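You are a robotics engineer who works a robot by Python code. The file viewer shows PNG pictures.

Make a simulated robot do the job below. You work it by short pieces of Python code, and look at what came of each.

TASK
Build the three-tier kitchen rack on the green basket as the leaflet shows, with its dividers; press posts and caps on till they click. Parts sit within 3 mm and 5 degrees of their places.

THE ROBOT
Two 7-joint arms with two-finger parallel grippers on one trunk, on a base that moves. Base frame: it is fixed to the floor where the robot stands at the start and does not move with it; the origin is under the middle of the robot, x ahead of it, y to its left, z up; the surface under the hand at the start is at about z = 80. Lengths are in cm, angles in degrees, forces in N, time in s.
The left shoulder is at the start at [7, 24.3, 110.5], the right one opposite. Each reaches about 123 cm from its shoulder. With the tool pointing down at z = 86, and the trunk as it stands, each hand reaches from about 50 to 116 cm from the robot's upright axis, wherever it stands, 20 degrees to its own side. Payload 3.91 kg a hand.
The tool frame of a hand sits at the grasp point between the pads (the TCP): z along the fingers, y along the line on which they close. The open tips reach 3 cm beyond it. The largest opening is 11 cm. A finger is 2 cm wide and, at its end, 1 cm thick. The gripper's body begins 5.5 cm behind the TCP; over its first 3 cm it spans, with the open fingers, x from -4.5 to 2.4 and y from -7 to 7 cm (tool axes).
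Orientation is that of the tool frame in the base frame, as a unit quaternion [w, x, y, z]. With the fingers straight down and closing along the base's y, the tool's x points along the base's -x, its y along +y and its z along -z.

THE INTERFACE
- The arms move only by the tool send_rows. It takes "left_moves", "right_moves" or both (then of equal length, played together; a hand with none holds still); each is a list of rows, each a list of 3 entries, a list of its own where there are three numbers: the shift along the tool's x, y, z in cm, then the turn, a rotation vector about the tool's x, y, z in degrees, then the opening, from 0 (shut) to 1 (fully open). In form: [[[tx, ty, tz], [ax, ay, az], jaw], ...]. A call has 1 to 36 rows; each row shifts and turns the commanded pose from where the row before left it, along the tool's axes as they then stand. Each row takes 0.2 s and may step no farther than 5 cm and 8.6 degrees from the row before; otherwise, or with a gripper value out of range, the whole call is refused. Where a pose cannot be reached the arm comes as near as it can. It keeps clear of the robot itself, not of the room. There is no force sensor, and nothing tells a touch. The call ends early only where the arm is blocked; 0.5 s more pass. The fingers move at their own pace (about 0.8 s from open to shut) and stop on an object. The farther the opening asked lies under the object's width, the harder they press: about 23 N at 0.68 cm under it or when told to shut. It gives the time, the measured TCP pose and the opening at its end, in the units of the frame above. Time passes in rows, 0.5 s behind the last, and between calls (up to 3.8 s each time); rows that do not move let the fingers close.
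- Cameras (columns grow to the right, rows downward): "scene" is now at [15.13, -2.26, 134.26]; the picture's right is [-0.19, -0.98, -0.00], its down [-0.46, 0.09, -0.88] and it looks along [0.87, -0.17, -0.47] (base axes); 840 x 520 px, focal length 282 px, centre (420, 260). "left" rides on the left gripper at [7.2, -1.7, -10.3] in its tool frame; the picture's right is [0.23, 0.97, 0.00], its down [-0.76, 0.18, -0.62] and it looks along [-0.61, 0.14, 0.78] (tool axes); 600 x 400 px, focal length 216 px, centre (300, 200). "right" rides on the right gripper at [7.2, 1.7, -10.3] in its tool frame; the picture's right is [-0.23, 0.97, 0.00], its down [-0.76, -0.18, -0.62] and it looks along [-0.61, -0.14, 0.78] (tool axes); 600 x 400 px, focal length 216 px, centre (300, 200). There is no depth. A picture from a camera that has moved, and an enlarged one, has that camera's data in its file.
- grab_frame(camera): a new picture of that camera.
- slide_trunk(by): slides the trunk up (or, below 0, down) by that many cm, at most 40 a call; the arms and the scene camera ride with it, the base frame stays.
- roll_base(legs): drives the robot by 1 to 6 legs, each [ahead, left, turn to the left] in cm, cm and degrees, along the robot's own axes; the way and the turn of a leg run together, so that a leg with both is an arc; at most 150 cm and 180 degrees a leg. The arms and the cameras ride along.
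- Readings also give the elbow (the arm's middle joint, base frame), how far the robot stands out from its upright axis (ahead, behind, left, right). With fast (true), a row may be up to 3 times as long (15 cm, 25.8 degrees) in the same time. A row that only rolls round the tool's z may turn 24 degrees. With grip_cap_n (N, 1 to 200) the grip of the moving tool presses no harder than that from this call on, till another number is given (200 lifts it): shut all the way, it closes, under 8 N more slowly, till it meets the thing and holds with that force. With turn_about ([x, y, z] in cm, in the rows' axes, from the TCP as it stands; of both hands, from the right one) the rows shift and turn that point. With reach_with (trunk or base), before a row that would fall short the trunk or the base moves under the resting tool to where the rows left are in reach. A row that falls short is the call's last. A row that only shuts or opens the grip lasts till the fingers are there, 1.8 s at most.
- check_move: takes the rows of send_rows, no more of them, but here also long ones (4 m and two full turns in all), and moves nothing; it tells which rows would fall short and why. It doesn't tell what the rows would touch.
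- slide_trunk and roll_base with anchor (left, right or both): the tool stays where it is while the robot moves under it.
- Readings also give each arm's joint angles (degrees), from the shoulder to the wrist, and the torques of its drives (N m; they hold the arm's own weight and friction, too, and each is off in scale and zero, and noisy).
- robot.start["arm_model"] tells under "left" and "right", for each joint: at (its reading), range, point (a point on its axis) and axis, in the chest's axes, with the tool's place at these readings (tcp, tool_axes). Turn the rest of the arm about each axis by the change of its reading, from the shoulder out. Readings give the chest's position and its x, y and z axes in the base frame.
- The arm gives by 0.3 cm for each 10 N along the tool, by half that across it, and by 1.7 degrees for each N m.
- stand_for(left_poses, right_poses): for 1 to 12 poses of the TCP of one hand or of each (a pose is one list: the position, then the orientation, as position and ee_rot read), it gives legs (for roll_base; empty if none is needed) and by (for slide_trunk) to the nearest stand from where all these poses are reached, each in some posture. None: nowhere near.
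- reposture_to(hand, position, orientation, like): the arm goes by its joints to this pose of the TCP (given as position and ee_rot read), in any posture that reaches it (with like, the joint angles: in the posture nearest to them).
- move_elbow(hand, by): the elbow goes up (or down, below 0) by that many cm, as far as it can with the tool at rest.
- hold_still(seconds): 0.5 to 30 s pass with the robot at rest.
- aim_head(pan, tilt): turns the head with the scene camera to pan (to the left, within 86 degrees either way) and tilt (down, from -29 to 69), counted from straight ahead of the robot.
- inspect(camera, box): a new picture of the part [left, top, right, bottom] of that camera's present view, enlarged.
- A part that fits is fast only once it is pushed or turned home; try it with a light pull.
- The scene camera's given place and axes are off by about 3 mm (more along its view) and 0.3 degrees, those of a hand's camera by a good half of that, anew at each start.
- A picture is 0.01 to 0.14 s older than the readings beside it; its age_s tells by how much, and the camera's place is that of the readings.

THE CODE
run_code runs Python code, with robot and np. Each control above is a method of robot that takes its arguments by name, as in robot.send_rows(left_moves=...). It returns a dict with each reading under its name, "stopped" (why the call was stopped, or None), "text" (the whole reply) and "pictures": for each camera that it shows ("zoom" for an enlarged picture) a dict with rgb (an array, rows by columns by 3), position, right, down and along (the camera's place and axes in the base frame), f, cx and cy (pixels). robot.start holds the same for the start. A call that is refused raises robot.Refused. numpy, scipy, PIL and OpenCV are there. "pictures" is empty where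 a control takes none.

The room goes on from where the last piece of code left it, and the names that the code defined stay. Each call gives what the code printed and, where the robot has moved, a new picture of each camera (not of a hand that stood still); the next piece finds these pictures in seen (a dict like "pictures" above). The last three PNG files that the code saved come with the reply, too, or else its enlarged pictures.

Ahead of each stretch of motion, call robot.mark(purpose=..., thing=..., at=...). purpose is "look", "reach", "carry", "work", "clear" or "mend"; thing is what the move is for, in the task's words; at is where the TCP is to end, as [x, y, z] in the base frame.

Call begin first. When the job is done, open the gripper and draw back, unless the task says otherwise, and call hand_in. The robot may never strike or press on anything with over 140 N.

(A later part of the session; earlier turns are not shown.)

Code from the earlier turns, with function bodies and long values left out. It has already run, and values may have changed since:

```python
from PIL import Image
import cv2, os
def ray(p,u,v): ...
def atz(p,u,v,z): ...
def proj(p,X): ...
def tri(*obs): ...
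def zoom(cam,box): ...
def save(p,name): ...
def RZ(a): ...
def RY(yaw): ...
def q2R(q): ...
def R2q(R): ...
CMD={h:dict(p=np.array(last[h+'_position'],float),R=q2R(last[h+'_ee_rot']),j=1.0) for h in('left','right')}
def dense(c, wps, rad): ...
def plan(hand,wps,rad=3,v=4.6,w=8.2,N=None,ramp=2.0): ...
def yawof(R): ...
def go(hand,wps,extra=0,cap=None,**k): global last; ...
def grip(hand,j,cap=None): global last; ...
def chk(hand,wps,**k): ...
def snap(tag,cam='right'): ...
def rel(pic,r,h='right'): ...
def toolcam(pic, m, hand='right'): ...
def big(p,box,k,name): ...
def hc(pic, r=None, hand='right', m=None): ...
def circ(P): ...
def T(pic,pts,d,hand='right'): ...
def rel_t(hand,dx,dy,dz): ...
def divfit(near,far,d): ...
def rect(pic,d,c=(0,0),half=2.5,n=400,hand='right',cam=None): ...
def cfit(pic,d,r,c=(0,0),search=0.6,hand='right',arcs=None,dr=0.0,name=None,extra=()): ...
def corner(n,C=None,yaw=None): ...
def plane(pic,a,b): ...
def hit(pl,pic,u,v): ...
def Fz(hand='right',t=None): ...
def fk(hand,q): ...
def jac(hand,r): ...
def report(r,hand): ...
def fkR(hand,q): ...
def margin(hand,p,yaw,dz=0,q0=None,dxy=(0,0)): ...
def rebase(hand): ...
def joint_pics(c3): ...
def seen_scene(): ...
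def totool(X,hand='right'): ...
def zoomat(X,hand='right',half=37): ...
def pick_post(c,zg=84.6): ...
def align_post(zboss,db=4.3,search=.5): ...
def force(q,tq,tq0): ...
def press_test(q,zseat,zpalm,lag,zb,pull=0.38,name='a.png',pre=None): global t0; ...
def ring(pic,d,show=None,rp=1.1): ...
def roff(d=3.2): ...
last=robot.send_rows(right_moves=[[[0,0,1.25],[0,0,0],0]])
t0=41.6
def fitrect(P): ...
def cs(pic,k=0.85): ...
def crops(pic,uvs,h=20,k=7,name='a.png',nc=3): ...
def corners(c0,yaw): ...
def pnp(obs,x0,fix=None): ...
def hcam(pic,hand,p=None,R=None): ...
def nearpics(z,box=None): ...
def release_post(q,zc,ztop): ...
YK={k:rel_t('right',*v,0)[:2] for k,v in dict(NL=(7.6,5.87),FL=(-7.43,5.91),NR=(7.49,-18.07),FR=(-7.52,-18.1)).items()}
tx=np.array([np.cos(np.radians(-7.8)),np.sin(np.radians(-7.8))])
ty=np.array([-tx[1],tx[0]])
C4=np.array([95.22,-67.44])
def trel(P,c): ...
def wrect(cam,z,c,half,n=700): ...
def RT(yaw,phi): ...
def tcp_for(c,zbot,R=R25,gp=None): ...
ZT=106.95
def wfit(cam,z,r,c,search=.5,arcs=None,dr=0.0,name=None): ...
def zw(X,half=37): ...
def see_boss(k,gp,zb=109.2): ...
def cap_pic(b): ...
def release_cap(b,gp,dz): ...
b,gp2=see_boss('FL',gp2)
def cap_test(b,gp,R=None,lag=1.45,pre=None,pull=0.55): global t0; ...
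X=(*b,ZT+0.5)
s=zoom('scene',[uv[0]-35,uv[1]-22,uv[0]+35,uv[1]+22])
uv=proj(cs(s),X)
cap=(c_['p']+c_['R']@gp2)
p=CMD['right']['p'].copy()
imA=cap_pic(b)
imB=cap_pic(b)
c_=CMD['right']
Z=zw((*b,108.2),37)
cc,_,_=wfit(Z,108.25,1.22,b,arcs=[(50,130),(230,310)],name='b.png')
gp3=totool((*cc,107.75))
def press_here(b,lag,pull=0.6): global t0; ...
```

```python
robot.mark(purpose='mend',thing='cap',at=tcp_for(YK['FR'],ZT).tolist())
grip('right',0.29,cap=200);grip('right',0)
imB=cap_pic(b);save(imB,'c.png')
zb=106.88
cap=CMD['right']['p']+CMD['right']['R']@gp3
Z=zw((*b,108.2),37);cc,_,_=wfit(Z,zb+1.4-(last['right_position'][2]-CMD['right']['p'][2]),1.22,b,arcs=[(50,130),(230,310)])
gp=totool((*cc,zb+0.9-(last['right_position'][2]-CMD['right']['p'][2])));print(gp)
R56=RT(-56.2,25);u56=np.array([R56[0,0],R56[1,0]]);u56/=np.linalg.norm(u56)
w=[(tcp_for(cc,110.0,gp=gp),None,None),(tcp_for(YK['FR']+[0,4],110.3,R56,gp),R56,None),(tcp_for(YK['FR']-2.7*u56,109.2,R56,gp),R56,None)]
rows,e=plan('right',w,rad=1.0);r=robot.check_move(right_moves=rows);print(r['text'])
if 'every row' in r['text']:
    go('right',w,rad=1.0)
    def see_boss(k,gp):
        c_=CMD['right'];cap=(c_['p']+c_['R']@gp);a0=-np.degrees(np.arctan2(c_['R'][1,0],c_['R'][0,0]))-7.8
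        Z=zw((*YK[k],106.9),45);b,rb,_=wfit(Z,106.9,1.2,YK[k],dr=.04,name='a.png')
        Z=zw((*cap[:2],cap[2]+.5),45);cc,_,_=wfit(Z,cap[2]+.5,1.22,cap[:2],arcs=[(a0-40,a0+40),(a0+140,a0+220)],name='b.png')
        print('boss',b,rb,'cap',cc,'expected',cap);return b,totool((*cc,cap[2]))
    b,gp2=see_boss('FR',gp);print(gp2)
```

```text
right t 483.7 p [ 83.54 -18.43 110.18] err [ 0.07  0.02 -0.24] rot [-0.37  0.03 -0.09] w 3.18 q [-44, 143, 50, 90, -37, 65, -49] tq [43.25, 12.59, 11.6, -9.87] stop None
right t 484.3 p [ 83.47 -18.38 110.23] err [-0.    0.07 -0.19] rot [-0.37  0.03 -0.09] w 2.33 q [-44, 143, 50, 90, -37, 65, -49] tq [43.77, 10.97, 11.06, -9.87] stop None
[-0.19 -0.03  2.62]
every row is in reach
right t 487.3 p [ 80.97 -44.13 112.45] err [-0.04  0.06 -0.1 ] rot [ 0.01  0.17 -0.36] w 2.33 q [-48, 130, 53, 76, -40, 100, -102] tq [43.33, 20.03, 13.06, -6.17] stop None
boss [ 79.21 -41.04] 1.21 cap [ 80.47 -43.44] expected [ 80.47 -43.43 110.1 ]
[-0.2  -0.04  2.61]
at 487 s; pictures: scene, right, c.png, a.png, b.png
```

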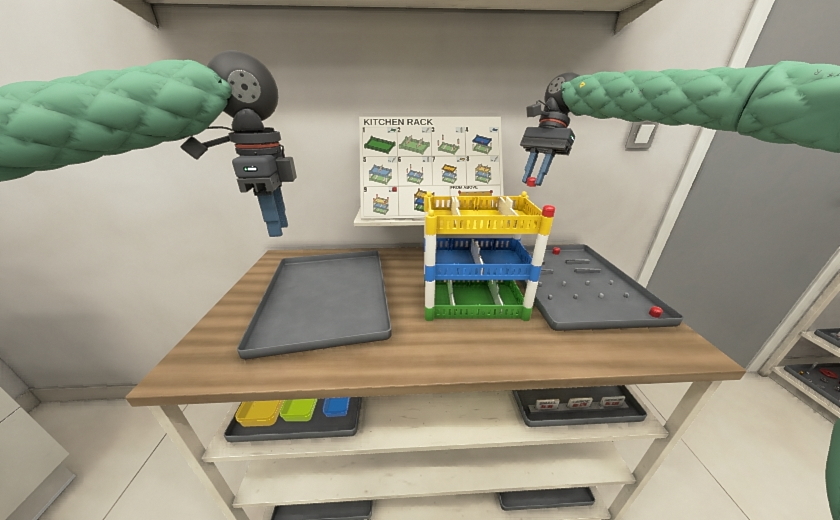

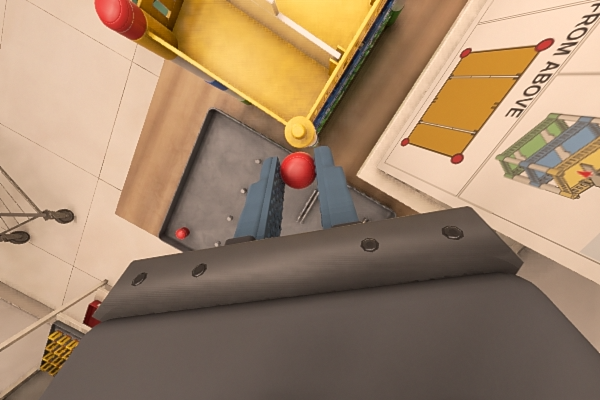

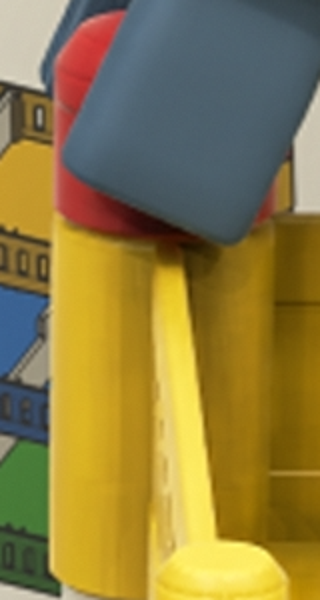

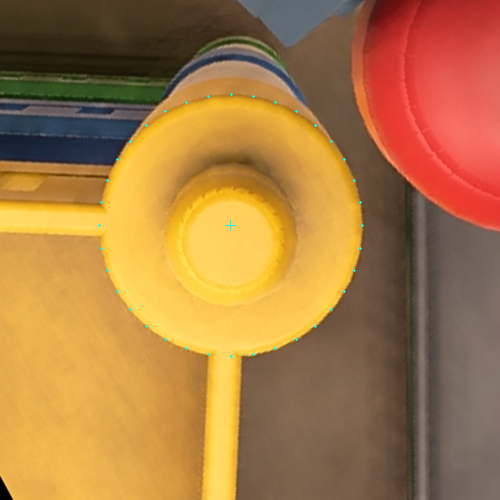

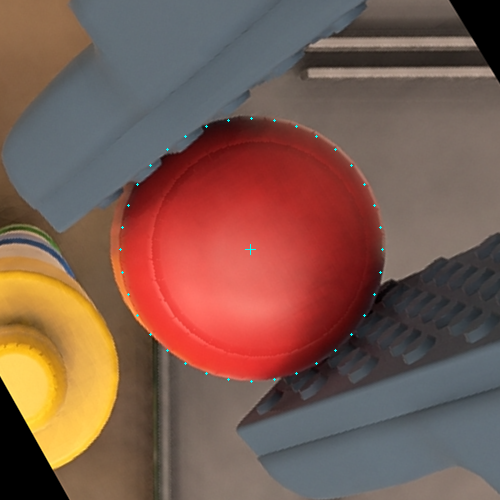

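```python
ZT=106.9
go('right',[(tcp_for(b,109.0,R56,gp2),None,None),(tcp_for(b,108.5,R56,gp2),None,None)],v=1.0,rad=0.4)
def above(b,gp):
    X=(*b,ZT+1.2);uv=proj(cs(seen_scene()),X);s=cs(zoom('scene',[uv[0]-35,uv[1]-22,uv[0]+35,uv[1]+22]));uv=proj(s,X)
    u0,v0=int(uv[0])-100,int(uv[1])-100
    im=np.array(Image.fromarray(s['rgb']).crop((u0,v0,u0+200,v0+200)).resize((800,800),Image.BICUBIC))
    th=np.radians(np.arange(0,360,12));cap=CMD['right']['p']+CMD['right']['R']@gp
    for z,col in [(ZT,(0,0,255)),(cap[2]-.9,(0,255,255))]:
        for u,v in proj(s,np.c_[b[0]+1.2*np.cos(th),b[1]+1.2*np.sin(th),np.full(len(th),z)]): cv2.circle(im,(int((u-u0)*4),int((v-v0)*4)),2,col,-1)
    save(im,'a.png')
    Z=zw((*b,ZT),45);im=wrect(Z,ZT,b,3.5)
    for a in (0,90):
        d_=np.array([np.cos(np.radians(a+3.45)),np.sin(np.radians(a+3.45))])
        for s_ in np.arange(-3.4,3.4,.1): cv2.circle(im,(int(349.5+100*s_*d_[0]),int(349.5+100*s_*d_[1])),1,(0,0,255),-1)
    save(im,'b.png')
above(b,gp2)
```

```text
right t 489.0 p [ 79.8  -41.73 111.83] err [ 0.04  0.06 -0.02] rot [ 0.01  0.17 -0.36] w 2.33 q [-47, 130, 53, 80, -40, 97, -99] tq [41.79, 21.99, 10.56, -5.6] stop None
at 489 s; pictures: scene, right, a.png, b.png
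```

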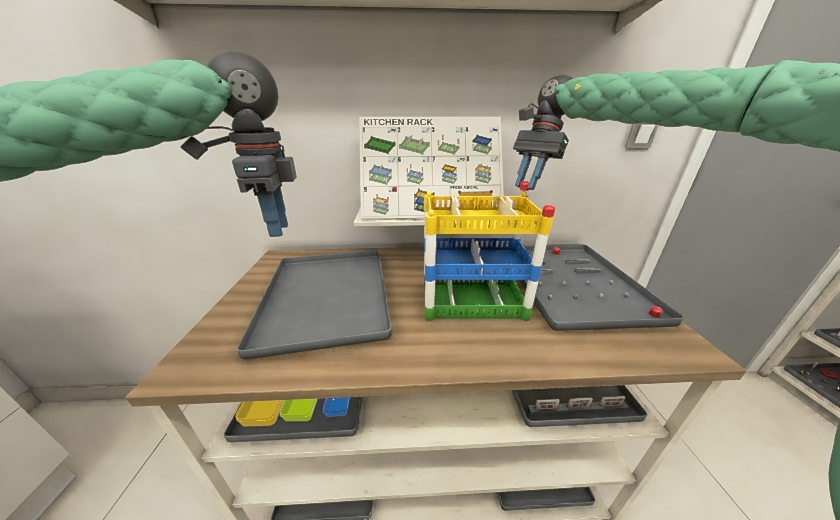

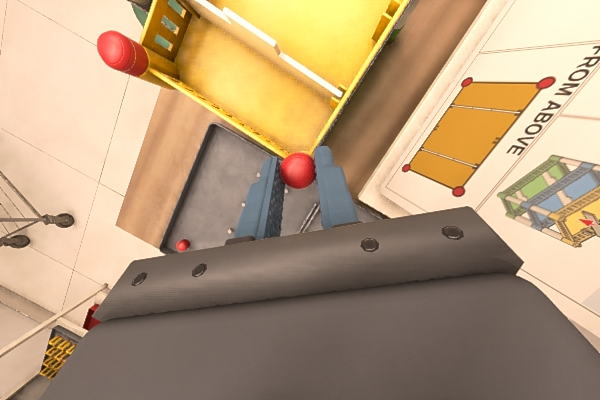

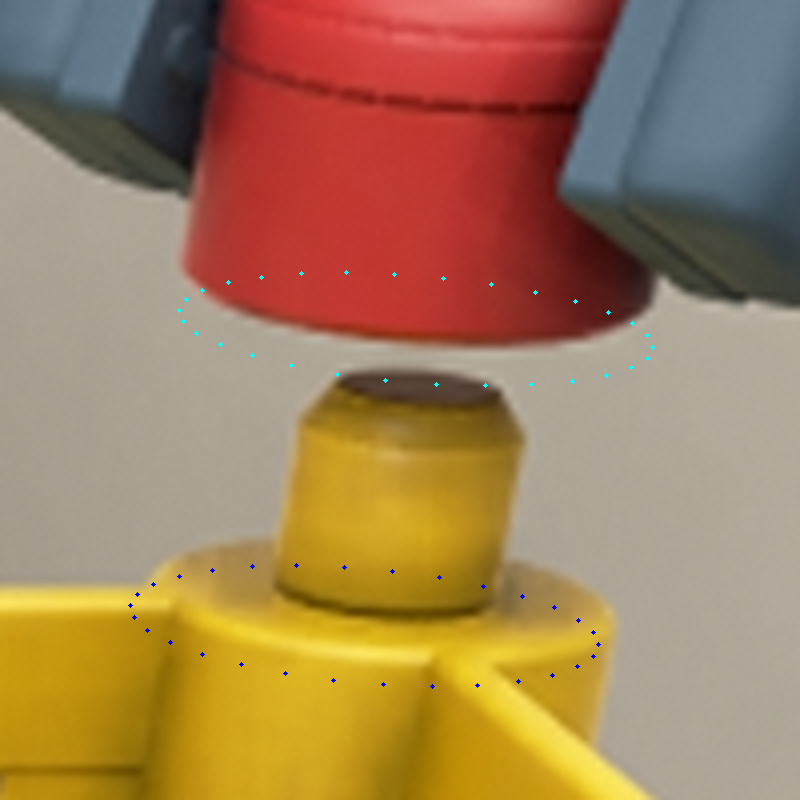

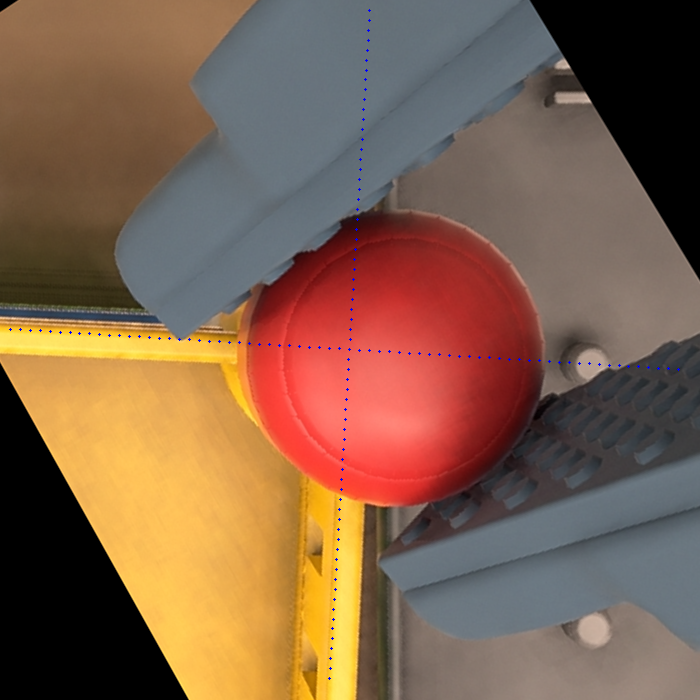

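```python
def cap_down(b,gp,lag=1.5,pull=0.6):
    global t0
    R=CMD['right']['R'];P=lambda z:tcp_for(b,z,R,gp);t0=last['right_joint torques'][0]
    go('right',[(P(108.35),None,None),(P(ZT+0.12),None,None)],v=0.5,rad=0,cap=200)
    im0=cap_pic(b);lagz=last['right_position'][2]-CMD['right']['p'][2]
    if lagz>0.35: save(im0,'a.png');print('not down',lagz);return
    robot.mark(purpose='work',thing='cap',at=P(ZT).tolist())
    go('right',[(P(ZT-lag),None,None)],v=0.6,rad=0,extra=1);print('F',Fz())
    if last['stopped']: return
    im1=cap_pic(b);dz=last['right_position'][2]-P(ZT)[2];print('dz',round(dz,2))
    go('right',[(P(ZT+dz),None,None)],v=0.8,rad=0)
    go('right',[(P(ZT+dz+pull),None,None)],v=0.5,rad=0,cap=3)
    im2=cap_pic(b);save(np.hstack([im0,im1,im2]),'a.png');return dz
b=b-0.08*tx-0.1*ty;YK['FR']=b.copy()
dz=cap_down(b,gp2)
```

```text
right t 490.7 p [ 79.65 -41.76 110.36] err [-0.01  0.12 -0.01] rot [-0.05  0.07 -0.38] w 2.33 q [-48, 130, 52, 81, -40, 96, -100] tq [39.47, 21.99, 11.88, -6.14] stop None
right t 492.0 p [ 79.89 -41.69 109.89] err [0.23 0.19 1.14] rot [ 0.16  0.34 -0.14] w 2.32 q [-49, 129, 53, 81, -40, 96, -100] tq [20.77, 18.49, -0.43, -1.25] stop None
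F 28.8
dz -0.36
right t 493.0 p [ 79.86 -41.7  109.91] err [0.2  0.18 0.02] rot [ 0.    0.29 -0.13] w 2.32 q [-48, 129, 53, 81, -40, 96, -100] tq [38.48, 18.33, 9.52, -6.31] stop None
right t 494.0 p [ 79.64 -41.81 110.35] err [-0.02  0.07 -0.14] rot [-0.39  0.38 -0.28] w 2.38 q [-48, 130, 53, 81, -40, 96, -99] tq [41.35, 20.57, 11.87, -7.2] stop None
at 494 s; pictures: scene, right, a.png
```

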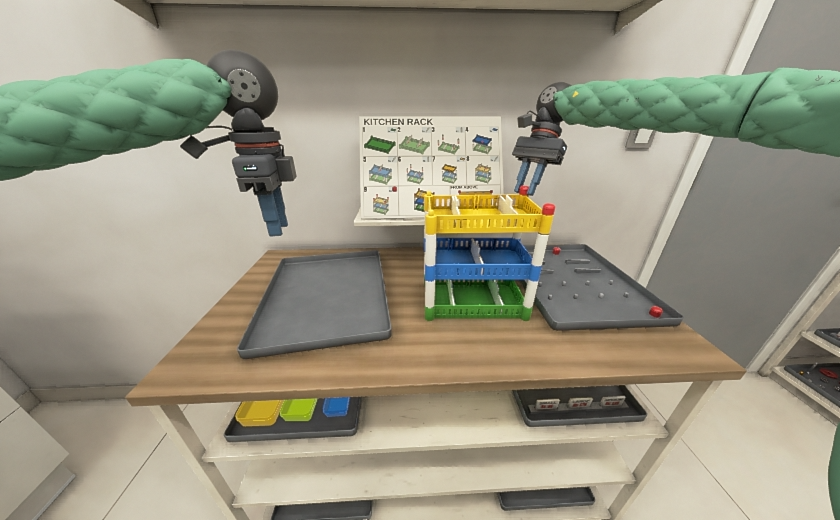

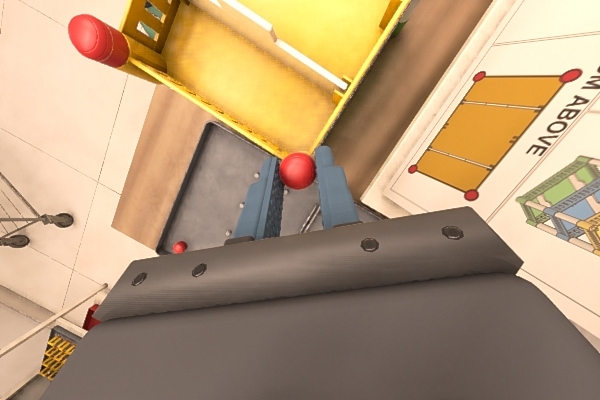

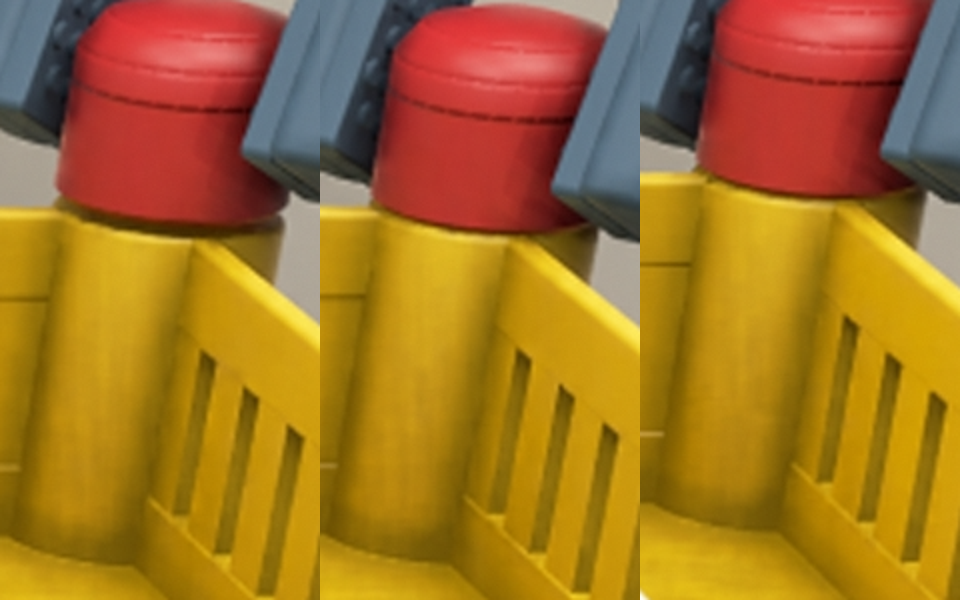

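```python
release_cap(b,gp2,dz+0.05)
GU=np.array([0,0,2.6])   # upright grip: tips 0.5 above the cap's bottom
R4=RY(-24)
robot.mark(purpose='reach',thing='cap',at=tcp_for(C4,80.3,R4,GU).tolist())
w=[(tcp_for(b-1.0*u56,109.5,R56,gp2),None,None),((82.5,-55,111),RT(-45,15),.3),((94,-66.5,94),R4,.3),(tcp_for(C4,83.8,R4,GU),R4,.3)]
rows,e=plan('right',w,rad=2);r=robot.check_move(right_moves=rows);print(r['text'])
if 'every row' in r['text']:
    go('right',w,rad=2)
    Z=zw((*C4,81.7),45);c4,r4,_=wfit(Z,82.08,0.95,C4,dr=.08,name='a.png');print(c4,r4)
    im=wrect(Z,82.6,c4,3.5)
    for k in range(50,700,100): im[k,::4]=255;im[::4,k]=255
    save(im,'b.png')
```

```text
right t 494.9 p [ 79.54 -41.69 109.9 ] err [-0.12  0.19 -0.12] rot [-0.18  0.29 -0.37] w 2.38 q [-48, 129, 53, 81, -40, 96, -99] tq [42.91, 20.52, 12.04, -6.81] stop None
right t 495.5 p [ 79.59 -41.67 109.92] err [-0.07  0.21 -0.1 ] rot [-0.08  0.24 -0.39] w 3.46 q [-48, 129, 53, 81, -40, 96, -99] tq [43.62, 21.44, 11.41, -7.15] stop None
every row is in reach
right t 498.4 p [ 95.43 -67.45  87.21] err [ 0.21 -0.01 -0.09] rot [ 0.16  0.2  -0.37] w 3.29 q [-65, 138, 34, 50, -50, 76, -162] tq [51.55, 15.3, 5.74, -11.06] stop None
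[ 95.11 -67.49] 1.01
at 498 s; pictures: scene, right, a.png, b.png
```

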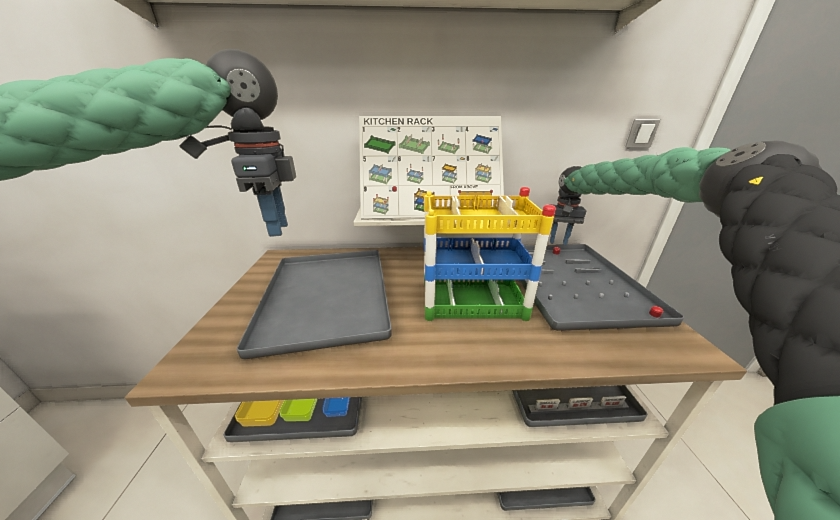

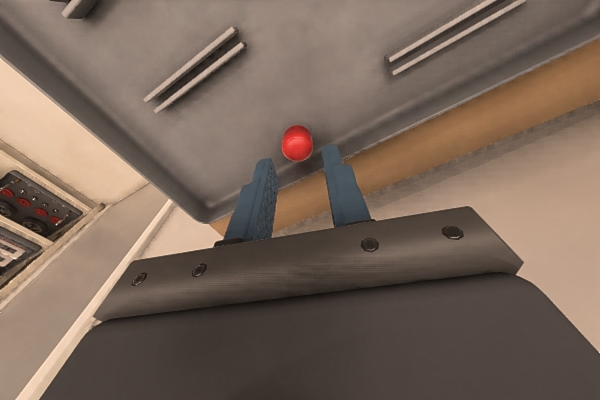

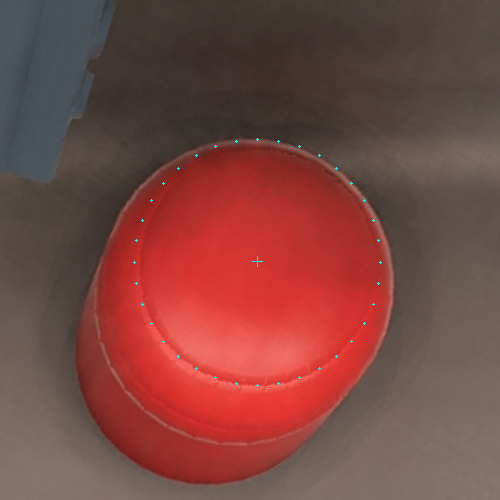

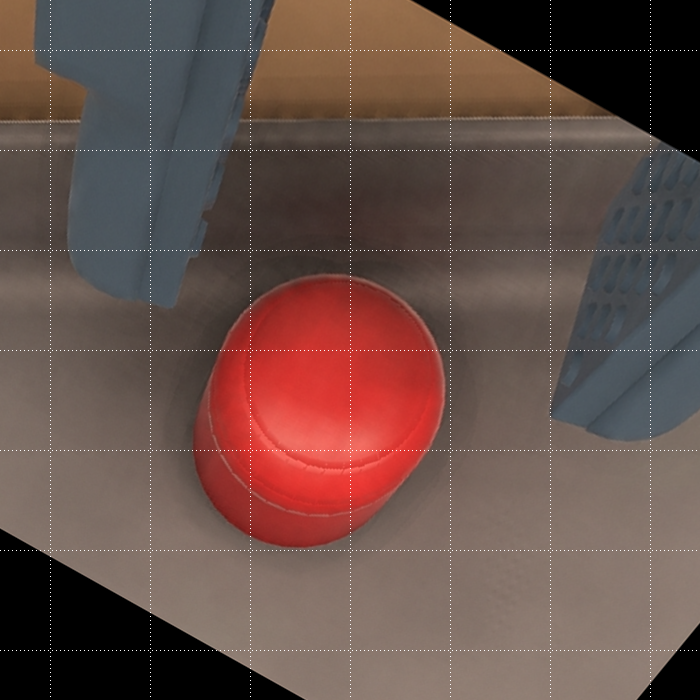

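```python
cb,rb_,_=wfit(Z,80.33,1.2,c4,arcs=[(130,260)],search=.4,name='c.png');print(cb,c4)
c4=(cb+c4)/2-0.05*tx
go('right',[(tcp_for(c4,82.8,R4,GU),None,.29),(tcp_for(c4,80.33,R4,GU),None,.29)],v=1.4,rad=1)
grip('right',0,cap=200)
def cap_in_hand(name='a.png'):
    H=zoom('right',[260,125,335,190]);c_,r_,_=cfit(H,2.08,1.2,arcs=[(-60,60)],search=.5,name=name);cb_,_,_=cfit(H,3.5,1.2,arcs=[(-55,55)],search=.5,name='b.png');print('seam',c_,'foot',cb_);return cb_
cf=cap_in_hand()
```

```text
[ 95.01 -67.44] [ 95.11 -67.49]
right t 499.8 p [ 95.   -67.45  83.77] err [-0.01  0.01 -0.06] rot [ 0.16  0.2  -0.37] w 3.29 q [-65, 140, 28, 51, -45, 71, -164] tq [53.01, 15.05, 5.53, -9.4] stop None
right t 500.4 p [ 95.03 -67.51  83.65] err [ 0.02 -0.05 -0.18] rot [ 0.3   0.29 -0.37] w 2.3 q [-65, 140, 28, 51, -45, 71, -164] tq [51.53, 14.45, 6.03, -12.14] stop None
seam [-0.05  0.01] foot [-0.14 -0.02]
at 500 s; pictures: scene, right, c.png, a.png, b.png
```

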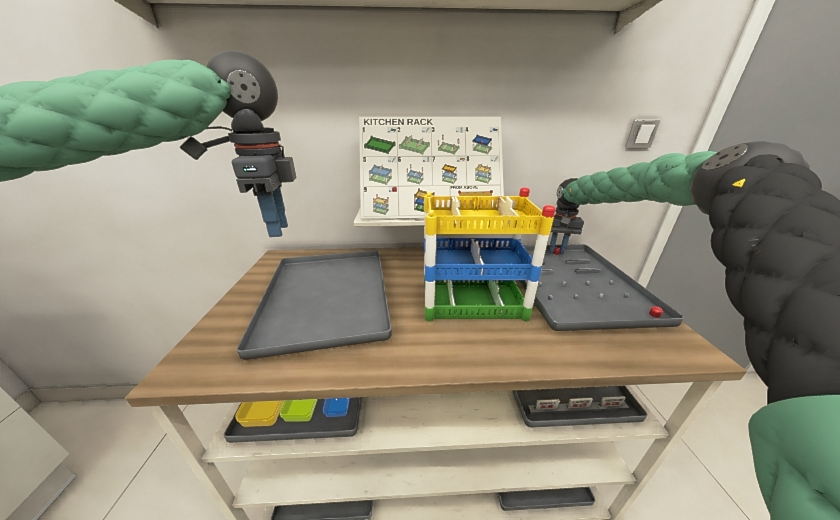

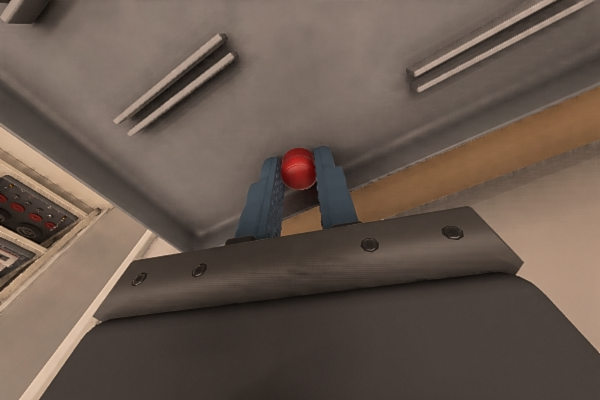

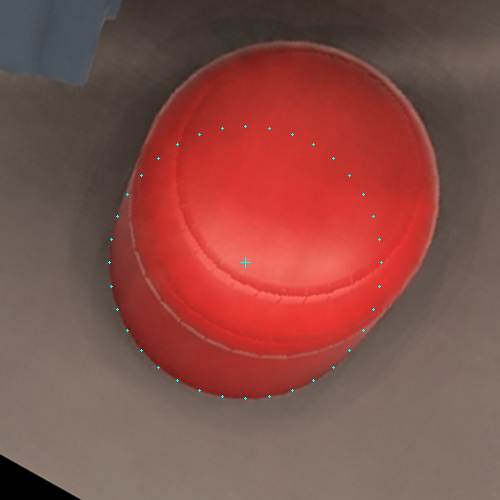

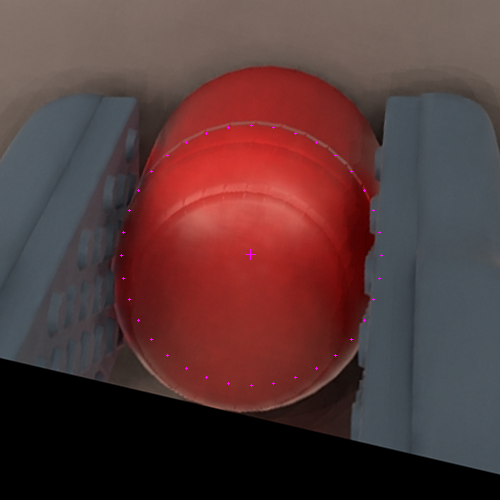

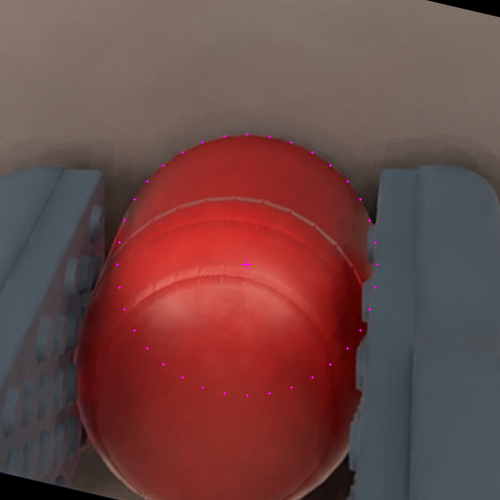

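```python
S=cs(seen_scene());a=atz(S,360,218,98.4);b_=atz(S,505,218,98.4);Wd=np.linalg.norm(a-b_);print(a,b_,Wd)
o1,d1=ray(S,359,117);o2,d2=ray(S,500,117)
for z in (120,122,124,126,128):
    A=atz(S,359,117,z);B_=atz(S,500,117,z);print(z,A,B_,np.linalg.norm(A-B_))
gpu=np.array([-0.10,-0.02,2.5]);RU=RY(-56)
w=[(tcp_for(c4,86,R4,gpu),None,None),((84,-58,108),-35,None),((78,-45,115),-45,None),(tcp_for(YK['FL'],111,RU,gpu),RU,None),(tcp_for(YK['FL'],109.6,RU,gpu),RU,None)]
chk('right',w+[(tcp_for(YK['FL'],105.3,RU,gpu),RU,None)],rad=2.5)
```

```text
[95.44  0.61 98.4 ] [ 87.43 -41.24  98.4 ] 42.61176297447244
120 [355.47  -1.54 120.  ] [ 329.51 -149.15  120.  ] 149.8736533071893
122 [248.57  -1.62 122.  ] [ 230.76 -102.94  122.  ] 102.88137333973879
124 [141.68  -1.7  124.  ] [132.   -56.74 124.  ] 55.88909337228828
126 [ 34.78  -1.77 126.  ] [ 33.24 -10.54 126.  ] 8.896813404837747
128 [-72.12  -1.85 128.  ] [-65.52  35.67 128.  ] 38.09546656261277
19 every row is in reach
at 500 s; pictures: scene
```

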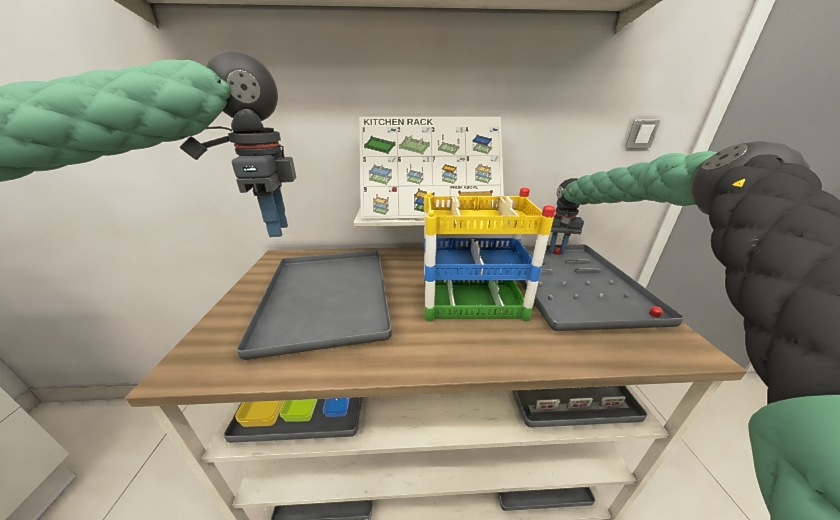

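```python
robot.mark(purpose='carry',thing='cap',at=tcp_for(YK['FL'],ZT,RU,gpu).tolist())
go('right',w,rad=2.5)
def align_cap(db=3.4):
    H4=zoom('right',[260,95,335,175]);d=(CMD['right']['p'][2]+last['right_position'][2])/2-ZT
    a=cfit(H4,db,1.2,arcs=[(-55,55)],search=.4,name='a.png')[0];b=cfit(H4,d,1.2,arcs=[(-95,95)],search=.5,name='b.png')[0];print(a,b,b-a,d);return a,b
a,bb=align_cap()
```

```text
right t 505.4 p [ 83.79 -17.21 112.85] err [ 0.18  0.05 -0.15] rot [-0.45  0.37  0.05] w 2.29 q [-57, 146, 73, 85, -64, 95, -76] tq [48.37, 7.3, 11.91, -7.75] stop None
[-0.1  -0.01] [-0.19 -0.3 ] [-0.09 -0.29] 6.0249999999999915
at 505 s; pictures: scene, right, a.png, b.png
```

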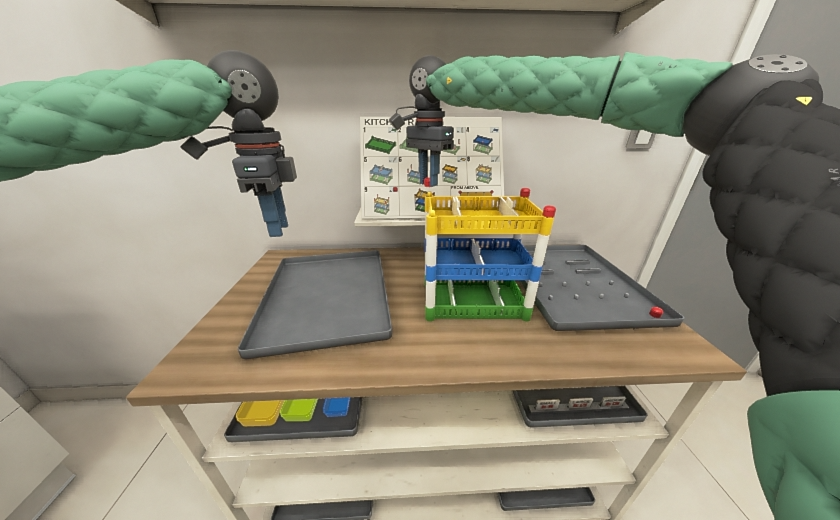

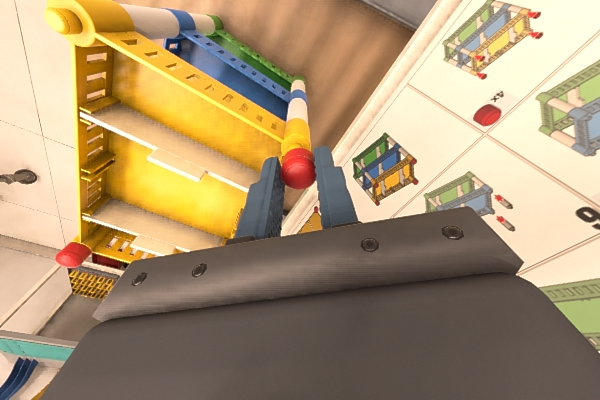

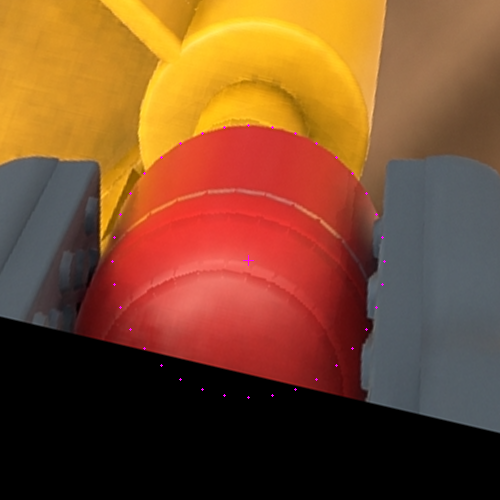

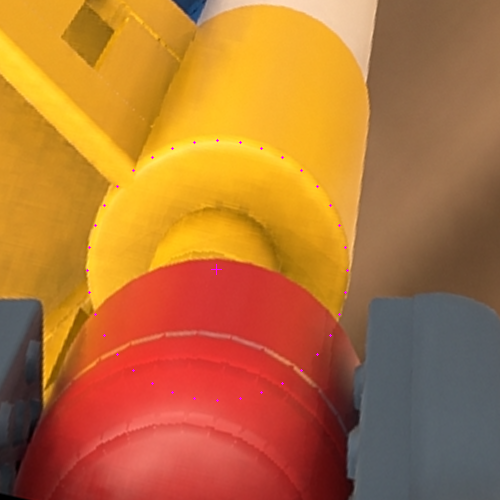

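```python
gpu=np.array([a[0],a[1],2.5]);b=rel_t('right',bb[0],bb[1],0)[:2];print(b)
go('right',[(tcp_for(b,108.9,RU,gpu),None,None),(tcp_for(b,108.5,RU,gpu),None,None)],v=0.6,rad=0)
above(b,gpu);a2,bb2=None,None
H4=zoom('right',[260,95,335,175]);d=(CMD['right']['p'][2]+last['right_position'][2])/2-ZT
bb2=cfit(H4,d,1.2,arcs=[(-70,70)],search=.4,name='b.png')[0];print(bb2-a)
if np.linalg.norm(bb2-a)<0.2:
    b=rel_t('right',*(0.7*bb2+0.3*a),0)[:2]
    dz=cap_down(b,gpu,lag=1.6)
```

```text
[ 83.46 -17.58]
right t 507.1 p [ 83.51 -17.48 111.79] err [ 0.09  0.01 -0.11] rot [-0.45  0.37  0.05] w 2.29 q [-57, 146, 72, 86, -64, 94, -76] tq [48.94, 8.0, 12.25, -7.52] stop None
[-0.1   0.15]
right t 508.6 p [ 83.64 -17.45 110.39] err [ 0.09  0.04 -0.03] rot [-0.4   0.22 -0.21] w 2.29 q [-57, 145, 71, 87, -64, 93, -76] tq [46.28, 7.51, 12.49, -6.51] stop None
right t 509.9 p [ 83.59 -17.42 110.  ] err [0.04 0.07 1.3 ] rot [-0.36 -0.2   0.05] w 2.3 q [-58, 145, 72, 87, -65, 92, -76] tq [23.14, 10.28, -1.05, 1.0] stop None
F 33.7
dz -0.3
right t 510.9 p [ 83.59 -17.4  110.1 ] err [0.04 0.09 0.1 ] rot [-0.46  0.11 -0.05] w 2.29 q [-58, 145, 71, 87, -65, 93, -76] tq [45.19, 7.46, 11.19, -6.3] stop None
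right t 511.8 p [ 83.52 -17.41 110.42] err [-0.03  0.08 -0.18] rot [-0.3   0.16 -0.05] w 2.34 q [-57, 145, 71, 87, -64, 93, -76] tq [48.61, 8.33, 12.88, -6.45] stop None
at 512 s; pictures: scene, right, b.png, a.png
```

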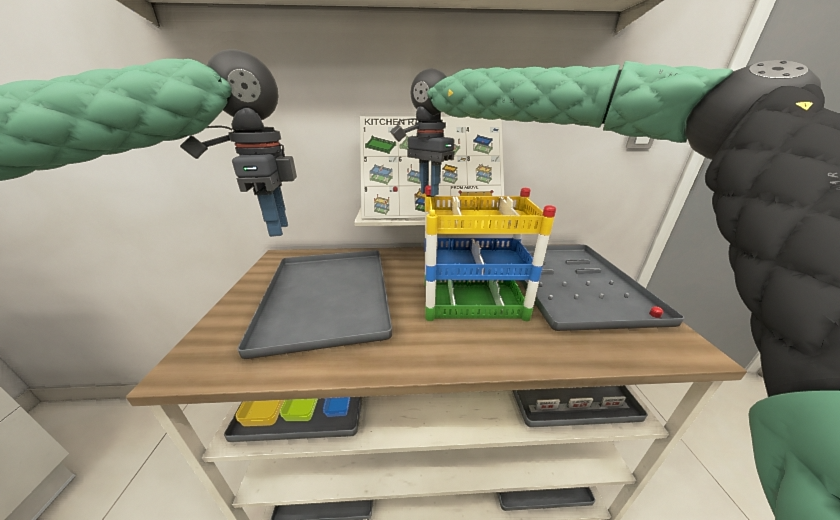

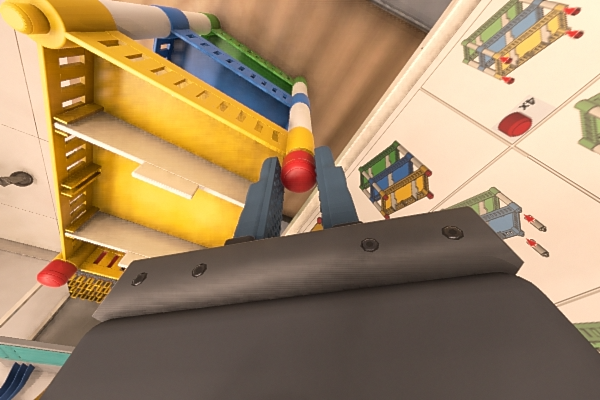

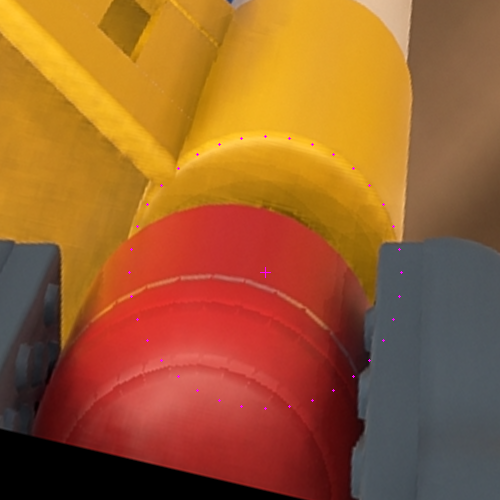

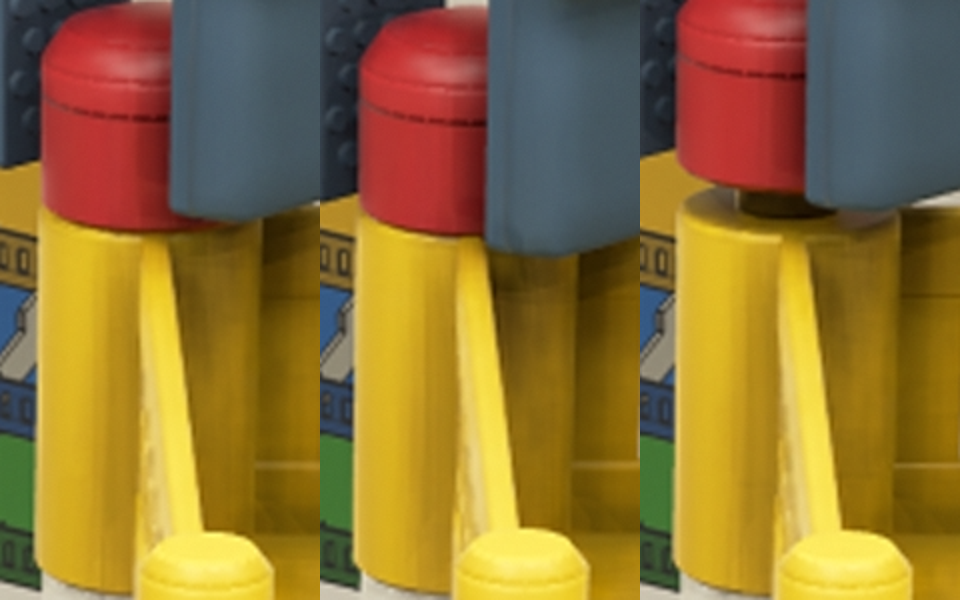

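```python
YK['FL']=b.copy()
robot.mark(purpose='mend',thing='cap',at=tcp_for(YK['NL'],ZT,RU,gpu).tolist())
grip('right',0.29,cap=200);grip('right',0)
db=last['right_position'][2]-ZT;print('db',db)
gpu=np.array([-0.1,0,2.62])
go('right',[(tcp_for(b,109.9,RU,gpu),None,None),(tcp_for(YK['NL'],109.9,RU,gpu),None,None),(tcp_for(YK['NL'],109.2,RU,gpu),None,None)],rad=0.8,v=3.5)
a,bb=align_cap(3.52)
```

```text
right t 512.5 p [ 83.56 -17.45 110.45] err [ 0.01  0.04 -0.15] rot [-0.15  0.21  0.05] w 3.15 q [-57, 145, 71, 87, -64, 93, -76] tq [48.1, 9.38, 11.55, -7.17] stop None
right t 513.3 p [ 83.67 -17.41 110.38] err [ 0.12  0.08 -0.22] rot [-0.09  0.31 -0.05] w 2.27 q [-57, 145, 71, 87, -64, 93, -76] tq [48.05, 8.28, 13.01, -6.65] stop None
db 3.4799999999999898
right t 515.3 p [ 68.86 -14.51 112.52] err [ 0.11  0.08 -0.2 ] rot [-0.09  0.31 -0.05] w 2.27 q [-51, 139, 74, 106, -60, 92, -62] tq [41.25, 9.69, 12.84, -8.4] stop None
[-0.1  -0.01] [-0.32 -0.09] [-0.23 -0.07] 5.719999999999999
at 515 s; pictures: scene, right, a.png, b.png
```

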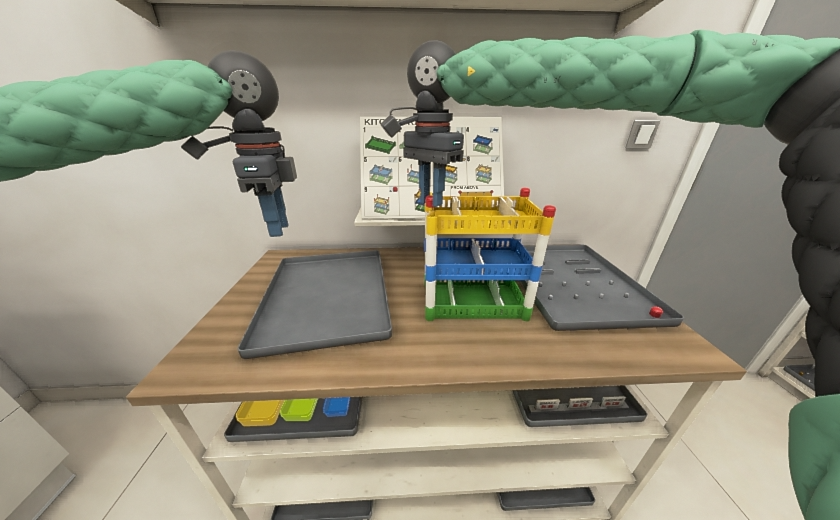

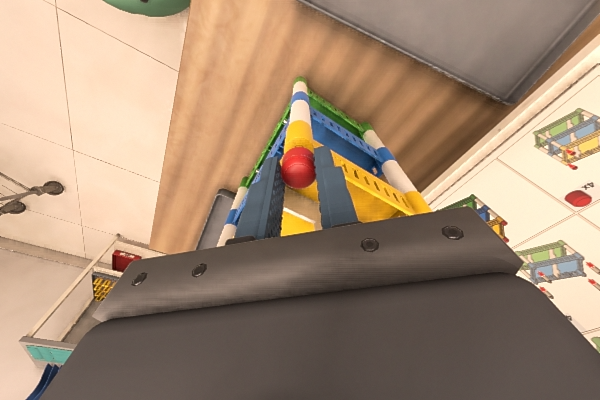

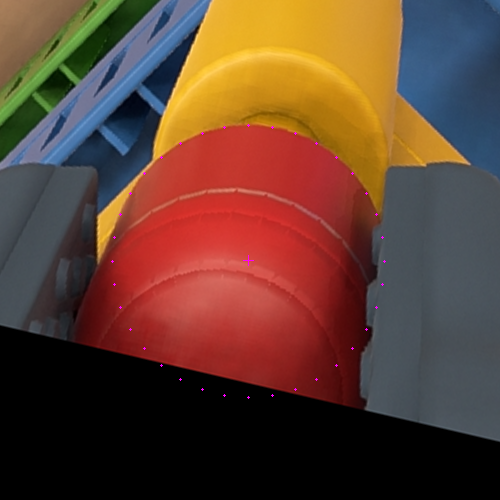

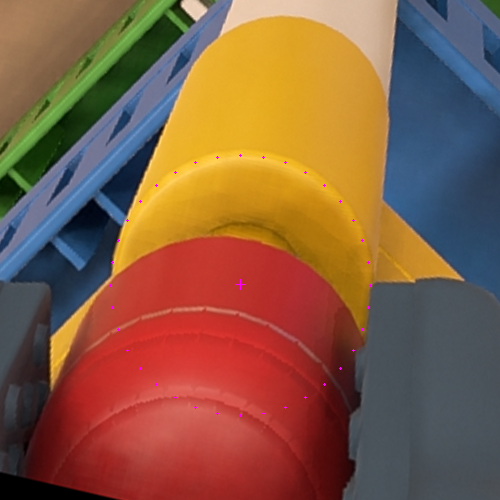

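```python
def finish_cap(a,bb,gz,lag=1.45):
    global b,gpu
    gpu=np.array([a[0],a[1],gz]);b=rel_t('right',bb[0],bb[1],0)[:2];R=CMD['right']['R']
    go('right',[(tcp_for(b,108.85,R,gpu),None,None),(tcp_for(b,108.55,R,gpu),None,None)],v=0.6,rad=0)
    H4=zoom('right',[260,95,335,175]);d=(CMD['right']['p'][2]+last['right_position'][2])/2-ZT
    bb2=cfit(H4,d,1.2,arcs=[(-70,70)],search=.4,name='b.png')[0];print(bb2-a)
    if np.linalg.norm(bb2-a)<0.22:
        b=rel_t('right',*(0.7*bb2+0.3*a),0)[:2]
        return cap_down(b,gpu,lag=lag)
dz=finish_cap(a,bb,2.62)
```

```text
right t 516.2 p [ 68.93 -14.71 111.96] err [ 0.12  0.11 -0.11] rot [-0.09  0.31  0.05] w 2.27 q [-51, 139, 74, 107, -60, 92, -62] tq [42.05, 9.09, 11.46, -8.0] stop None
[-0.01 -0.03]
right t 517.6 p [ 68.84 -14.61 110.58] err [0.04 0.23 0.04] rot [-0.09  0.31  0.05] w 2.27 q [-52, 139, 73, 107, -61, 91, -62] tq [38.49, 10.05, 11.61, -7.44] stop None
right t 518.9 p [ 68.88 -14.67 109.97] err [0.08 0.17 1.  ] rot [-0.05  0.16  0.05] w 2.29 q [-53, 139, 73, 108, -62, 90, -62] tq [22.8, 11.07, -0.5, -1.78] stop None
F 31.1
dz -0.45
right t 519.7 p [ 68.92 -14.69 109.99] err [0.12 0.15 0.02] rot [0.01 0.26 0.05] w 2.28 q [-52, 139, 73, 108, -61, 90, -62] tq [38.61, 10.92, 10.19, -7.08] stop None
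right t 520.5 p [ 68.79 -14.63 110.49] err [-0.01  0.21 -0.08] rot [-0.05  0.16  0.05] w 2.34 q [-52, 139, 73, 108, -61, 90, -62] tq [42.2, 10.55, 11.55, -6.98] stop None
at 521 s; pictures: scene, right, b.png, a.png
```

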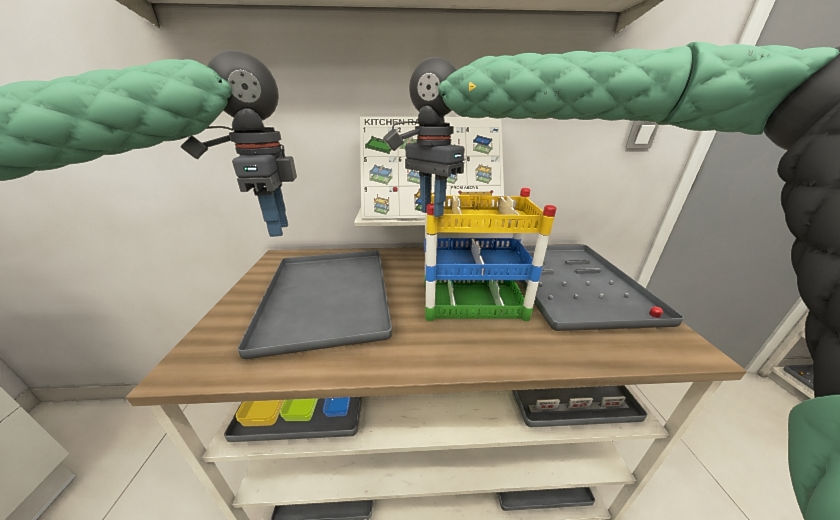

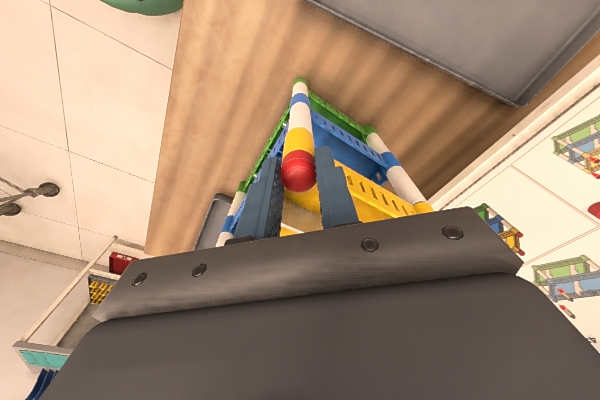

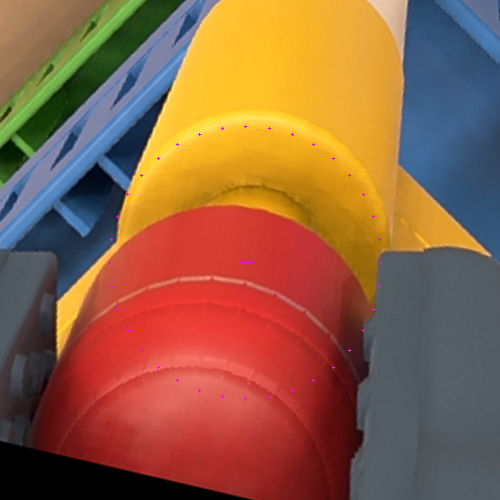

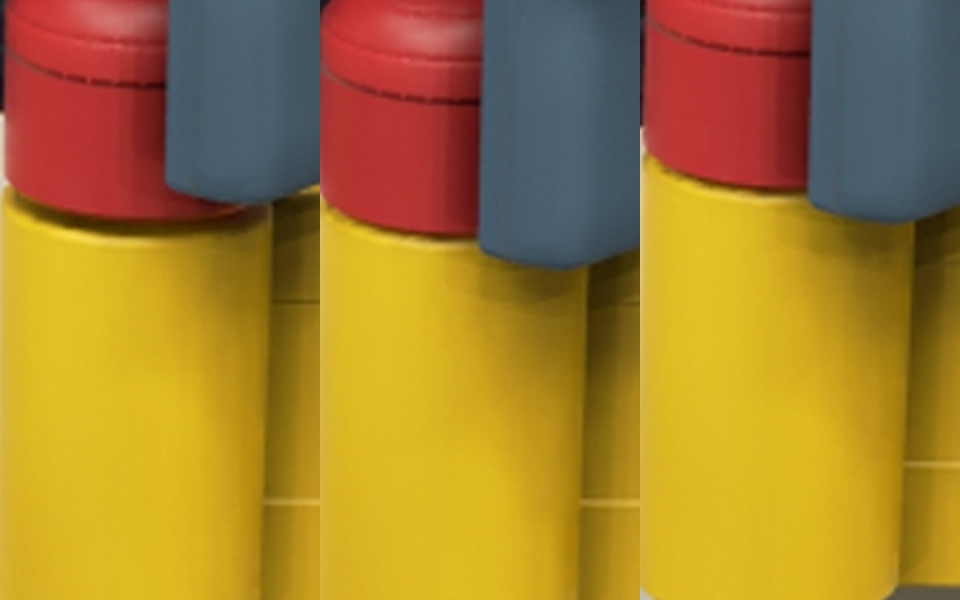

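```python
P=lambda z:tcp_for(b,z,RU,gpu)
robot.mark(purpose='work',thing='cap',at=P(ZT+0.6).tolist())
go('right',[(P(ZT+dz+0.1),None,None)],v=0.5,rad=0)
grip('right',0.28,cap=200)
go('right',[(P(ZT+0.15),None,None)],v=0.5,rad=0)
grip('right',0,cap=4)
im0=cap_pic(b)
go('right',[(P(ZT+0.65),None,None)],v=0.5,rad=0)
im1=cap_pic(b);save(np.hstack([im0,im1]),'a.png')
```

```text
right t 521.4 p [ 68.82 -14.74 110.03] err [ 0.02  0.1  -0.04] rot [-0.09  0.31  0.05] w 2.34 q [-52, 139, 73, 108, -61, 90, -62] tq [37.93, 9.42, 10.93, -7.09] stop None
right t 522.2 p [ 68.82 -14.78 110.01] err [ 0.02  0.06 -0.06] rot [-0.09  0.31  0.05] w 3.05 q [-52, 139, 73, 108, -61, 90, -62] tq [40.24, 10.46, 11.01, -8.21] stop None
right t 523.0 p [ 68.93 -14.72 110.41] err [ 0.13  0.12 -0.16] rot [0.01 0.26 0.21] w 3.05 q [-52, 139, 73, 108, -61, 91, -62] tq [40.57, 10.01, 11.99, -8.02] stop None
right t 524.7 p [ 68.89 -14.71 110.42] err [ 0.09  0.13 -0.15] rot [-0.15  0.21  0.21] w 2.32 q [-52, 139, 73, 108, -61, 91, -62] tq [41.18, 10.15, 11.98, -10.14] stop None
right t 525.6 p [ 68.9  -14.62 110.94] err [ 0.1   0.22 -0.13] rot [-0.05  0.16  0.05] w 2.33 q [-52, 139, 73, 107, -61, 91, -62] tq [41.26, 10.13, 12.23, -7.09] stop None
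at 526 s; pictures: scene, right, a.png
```

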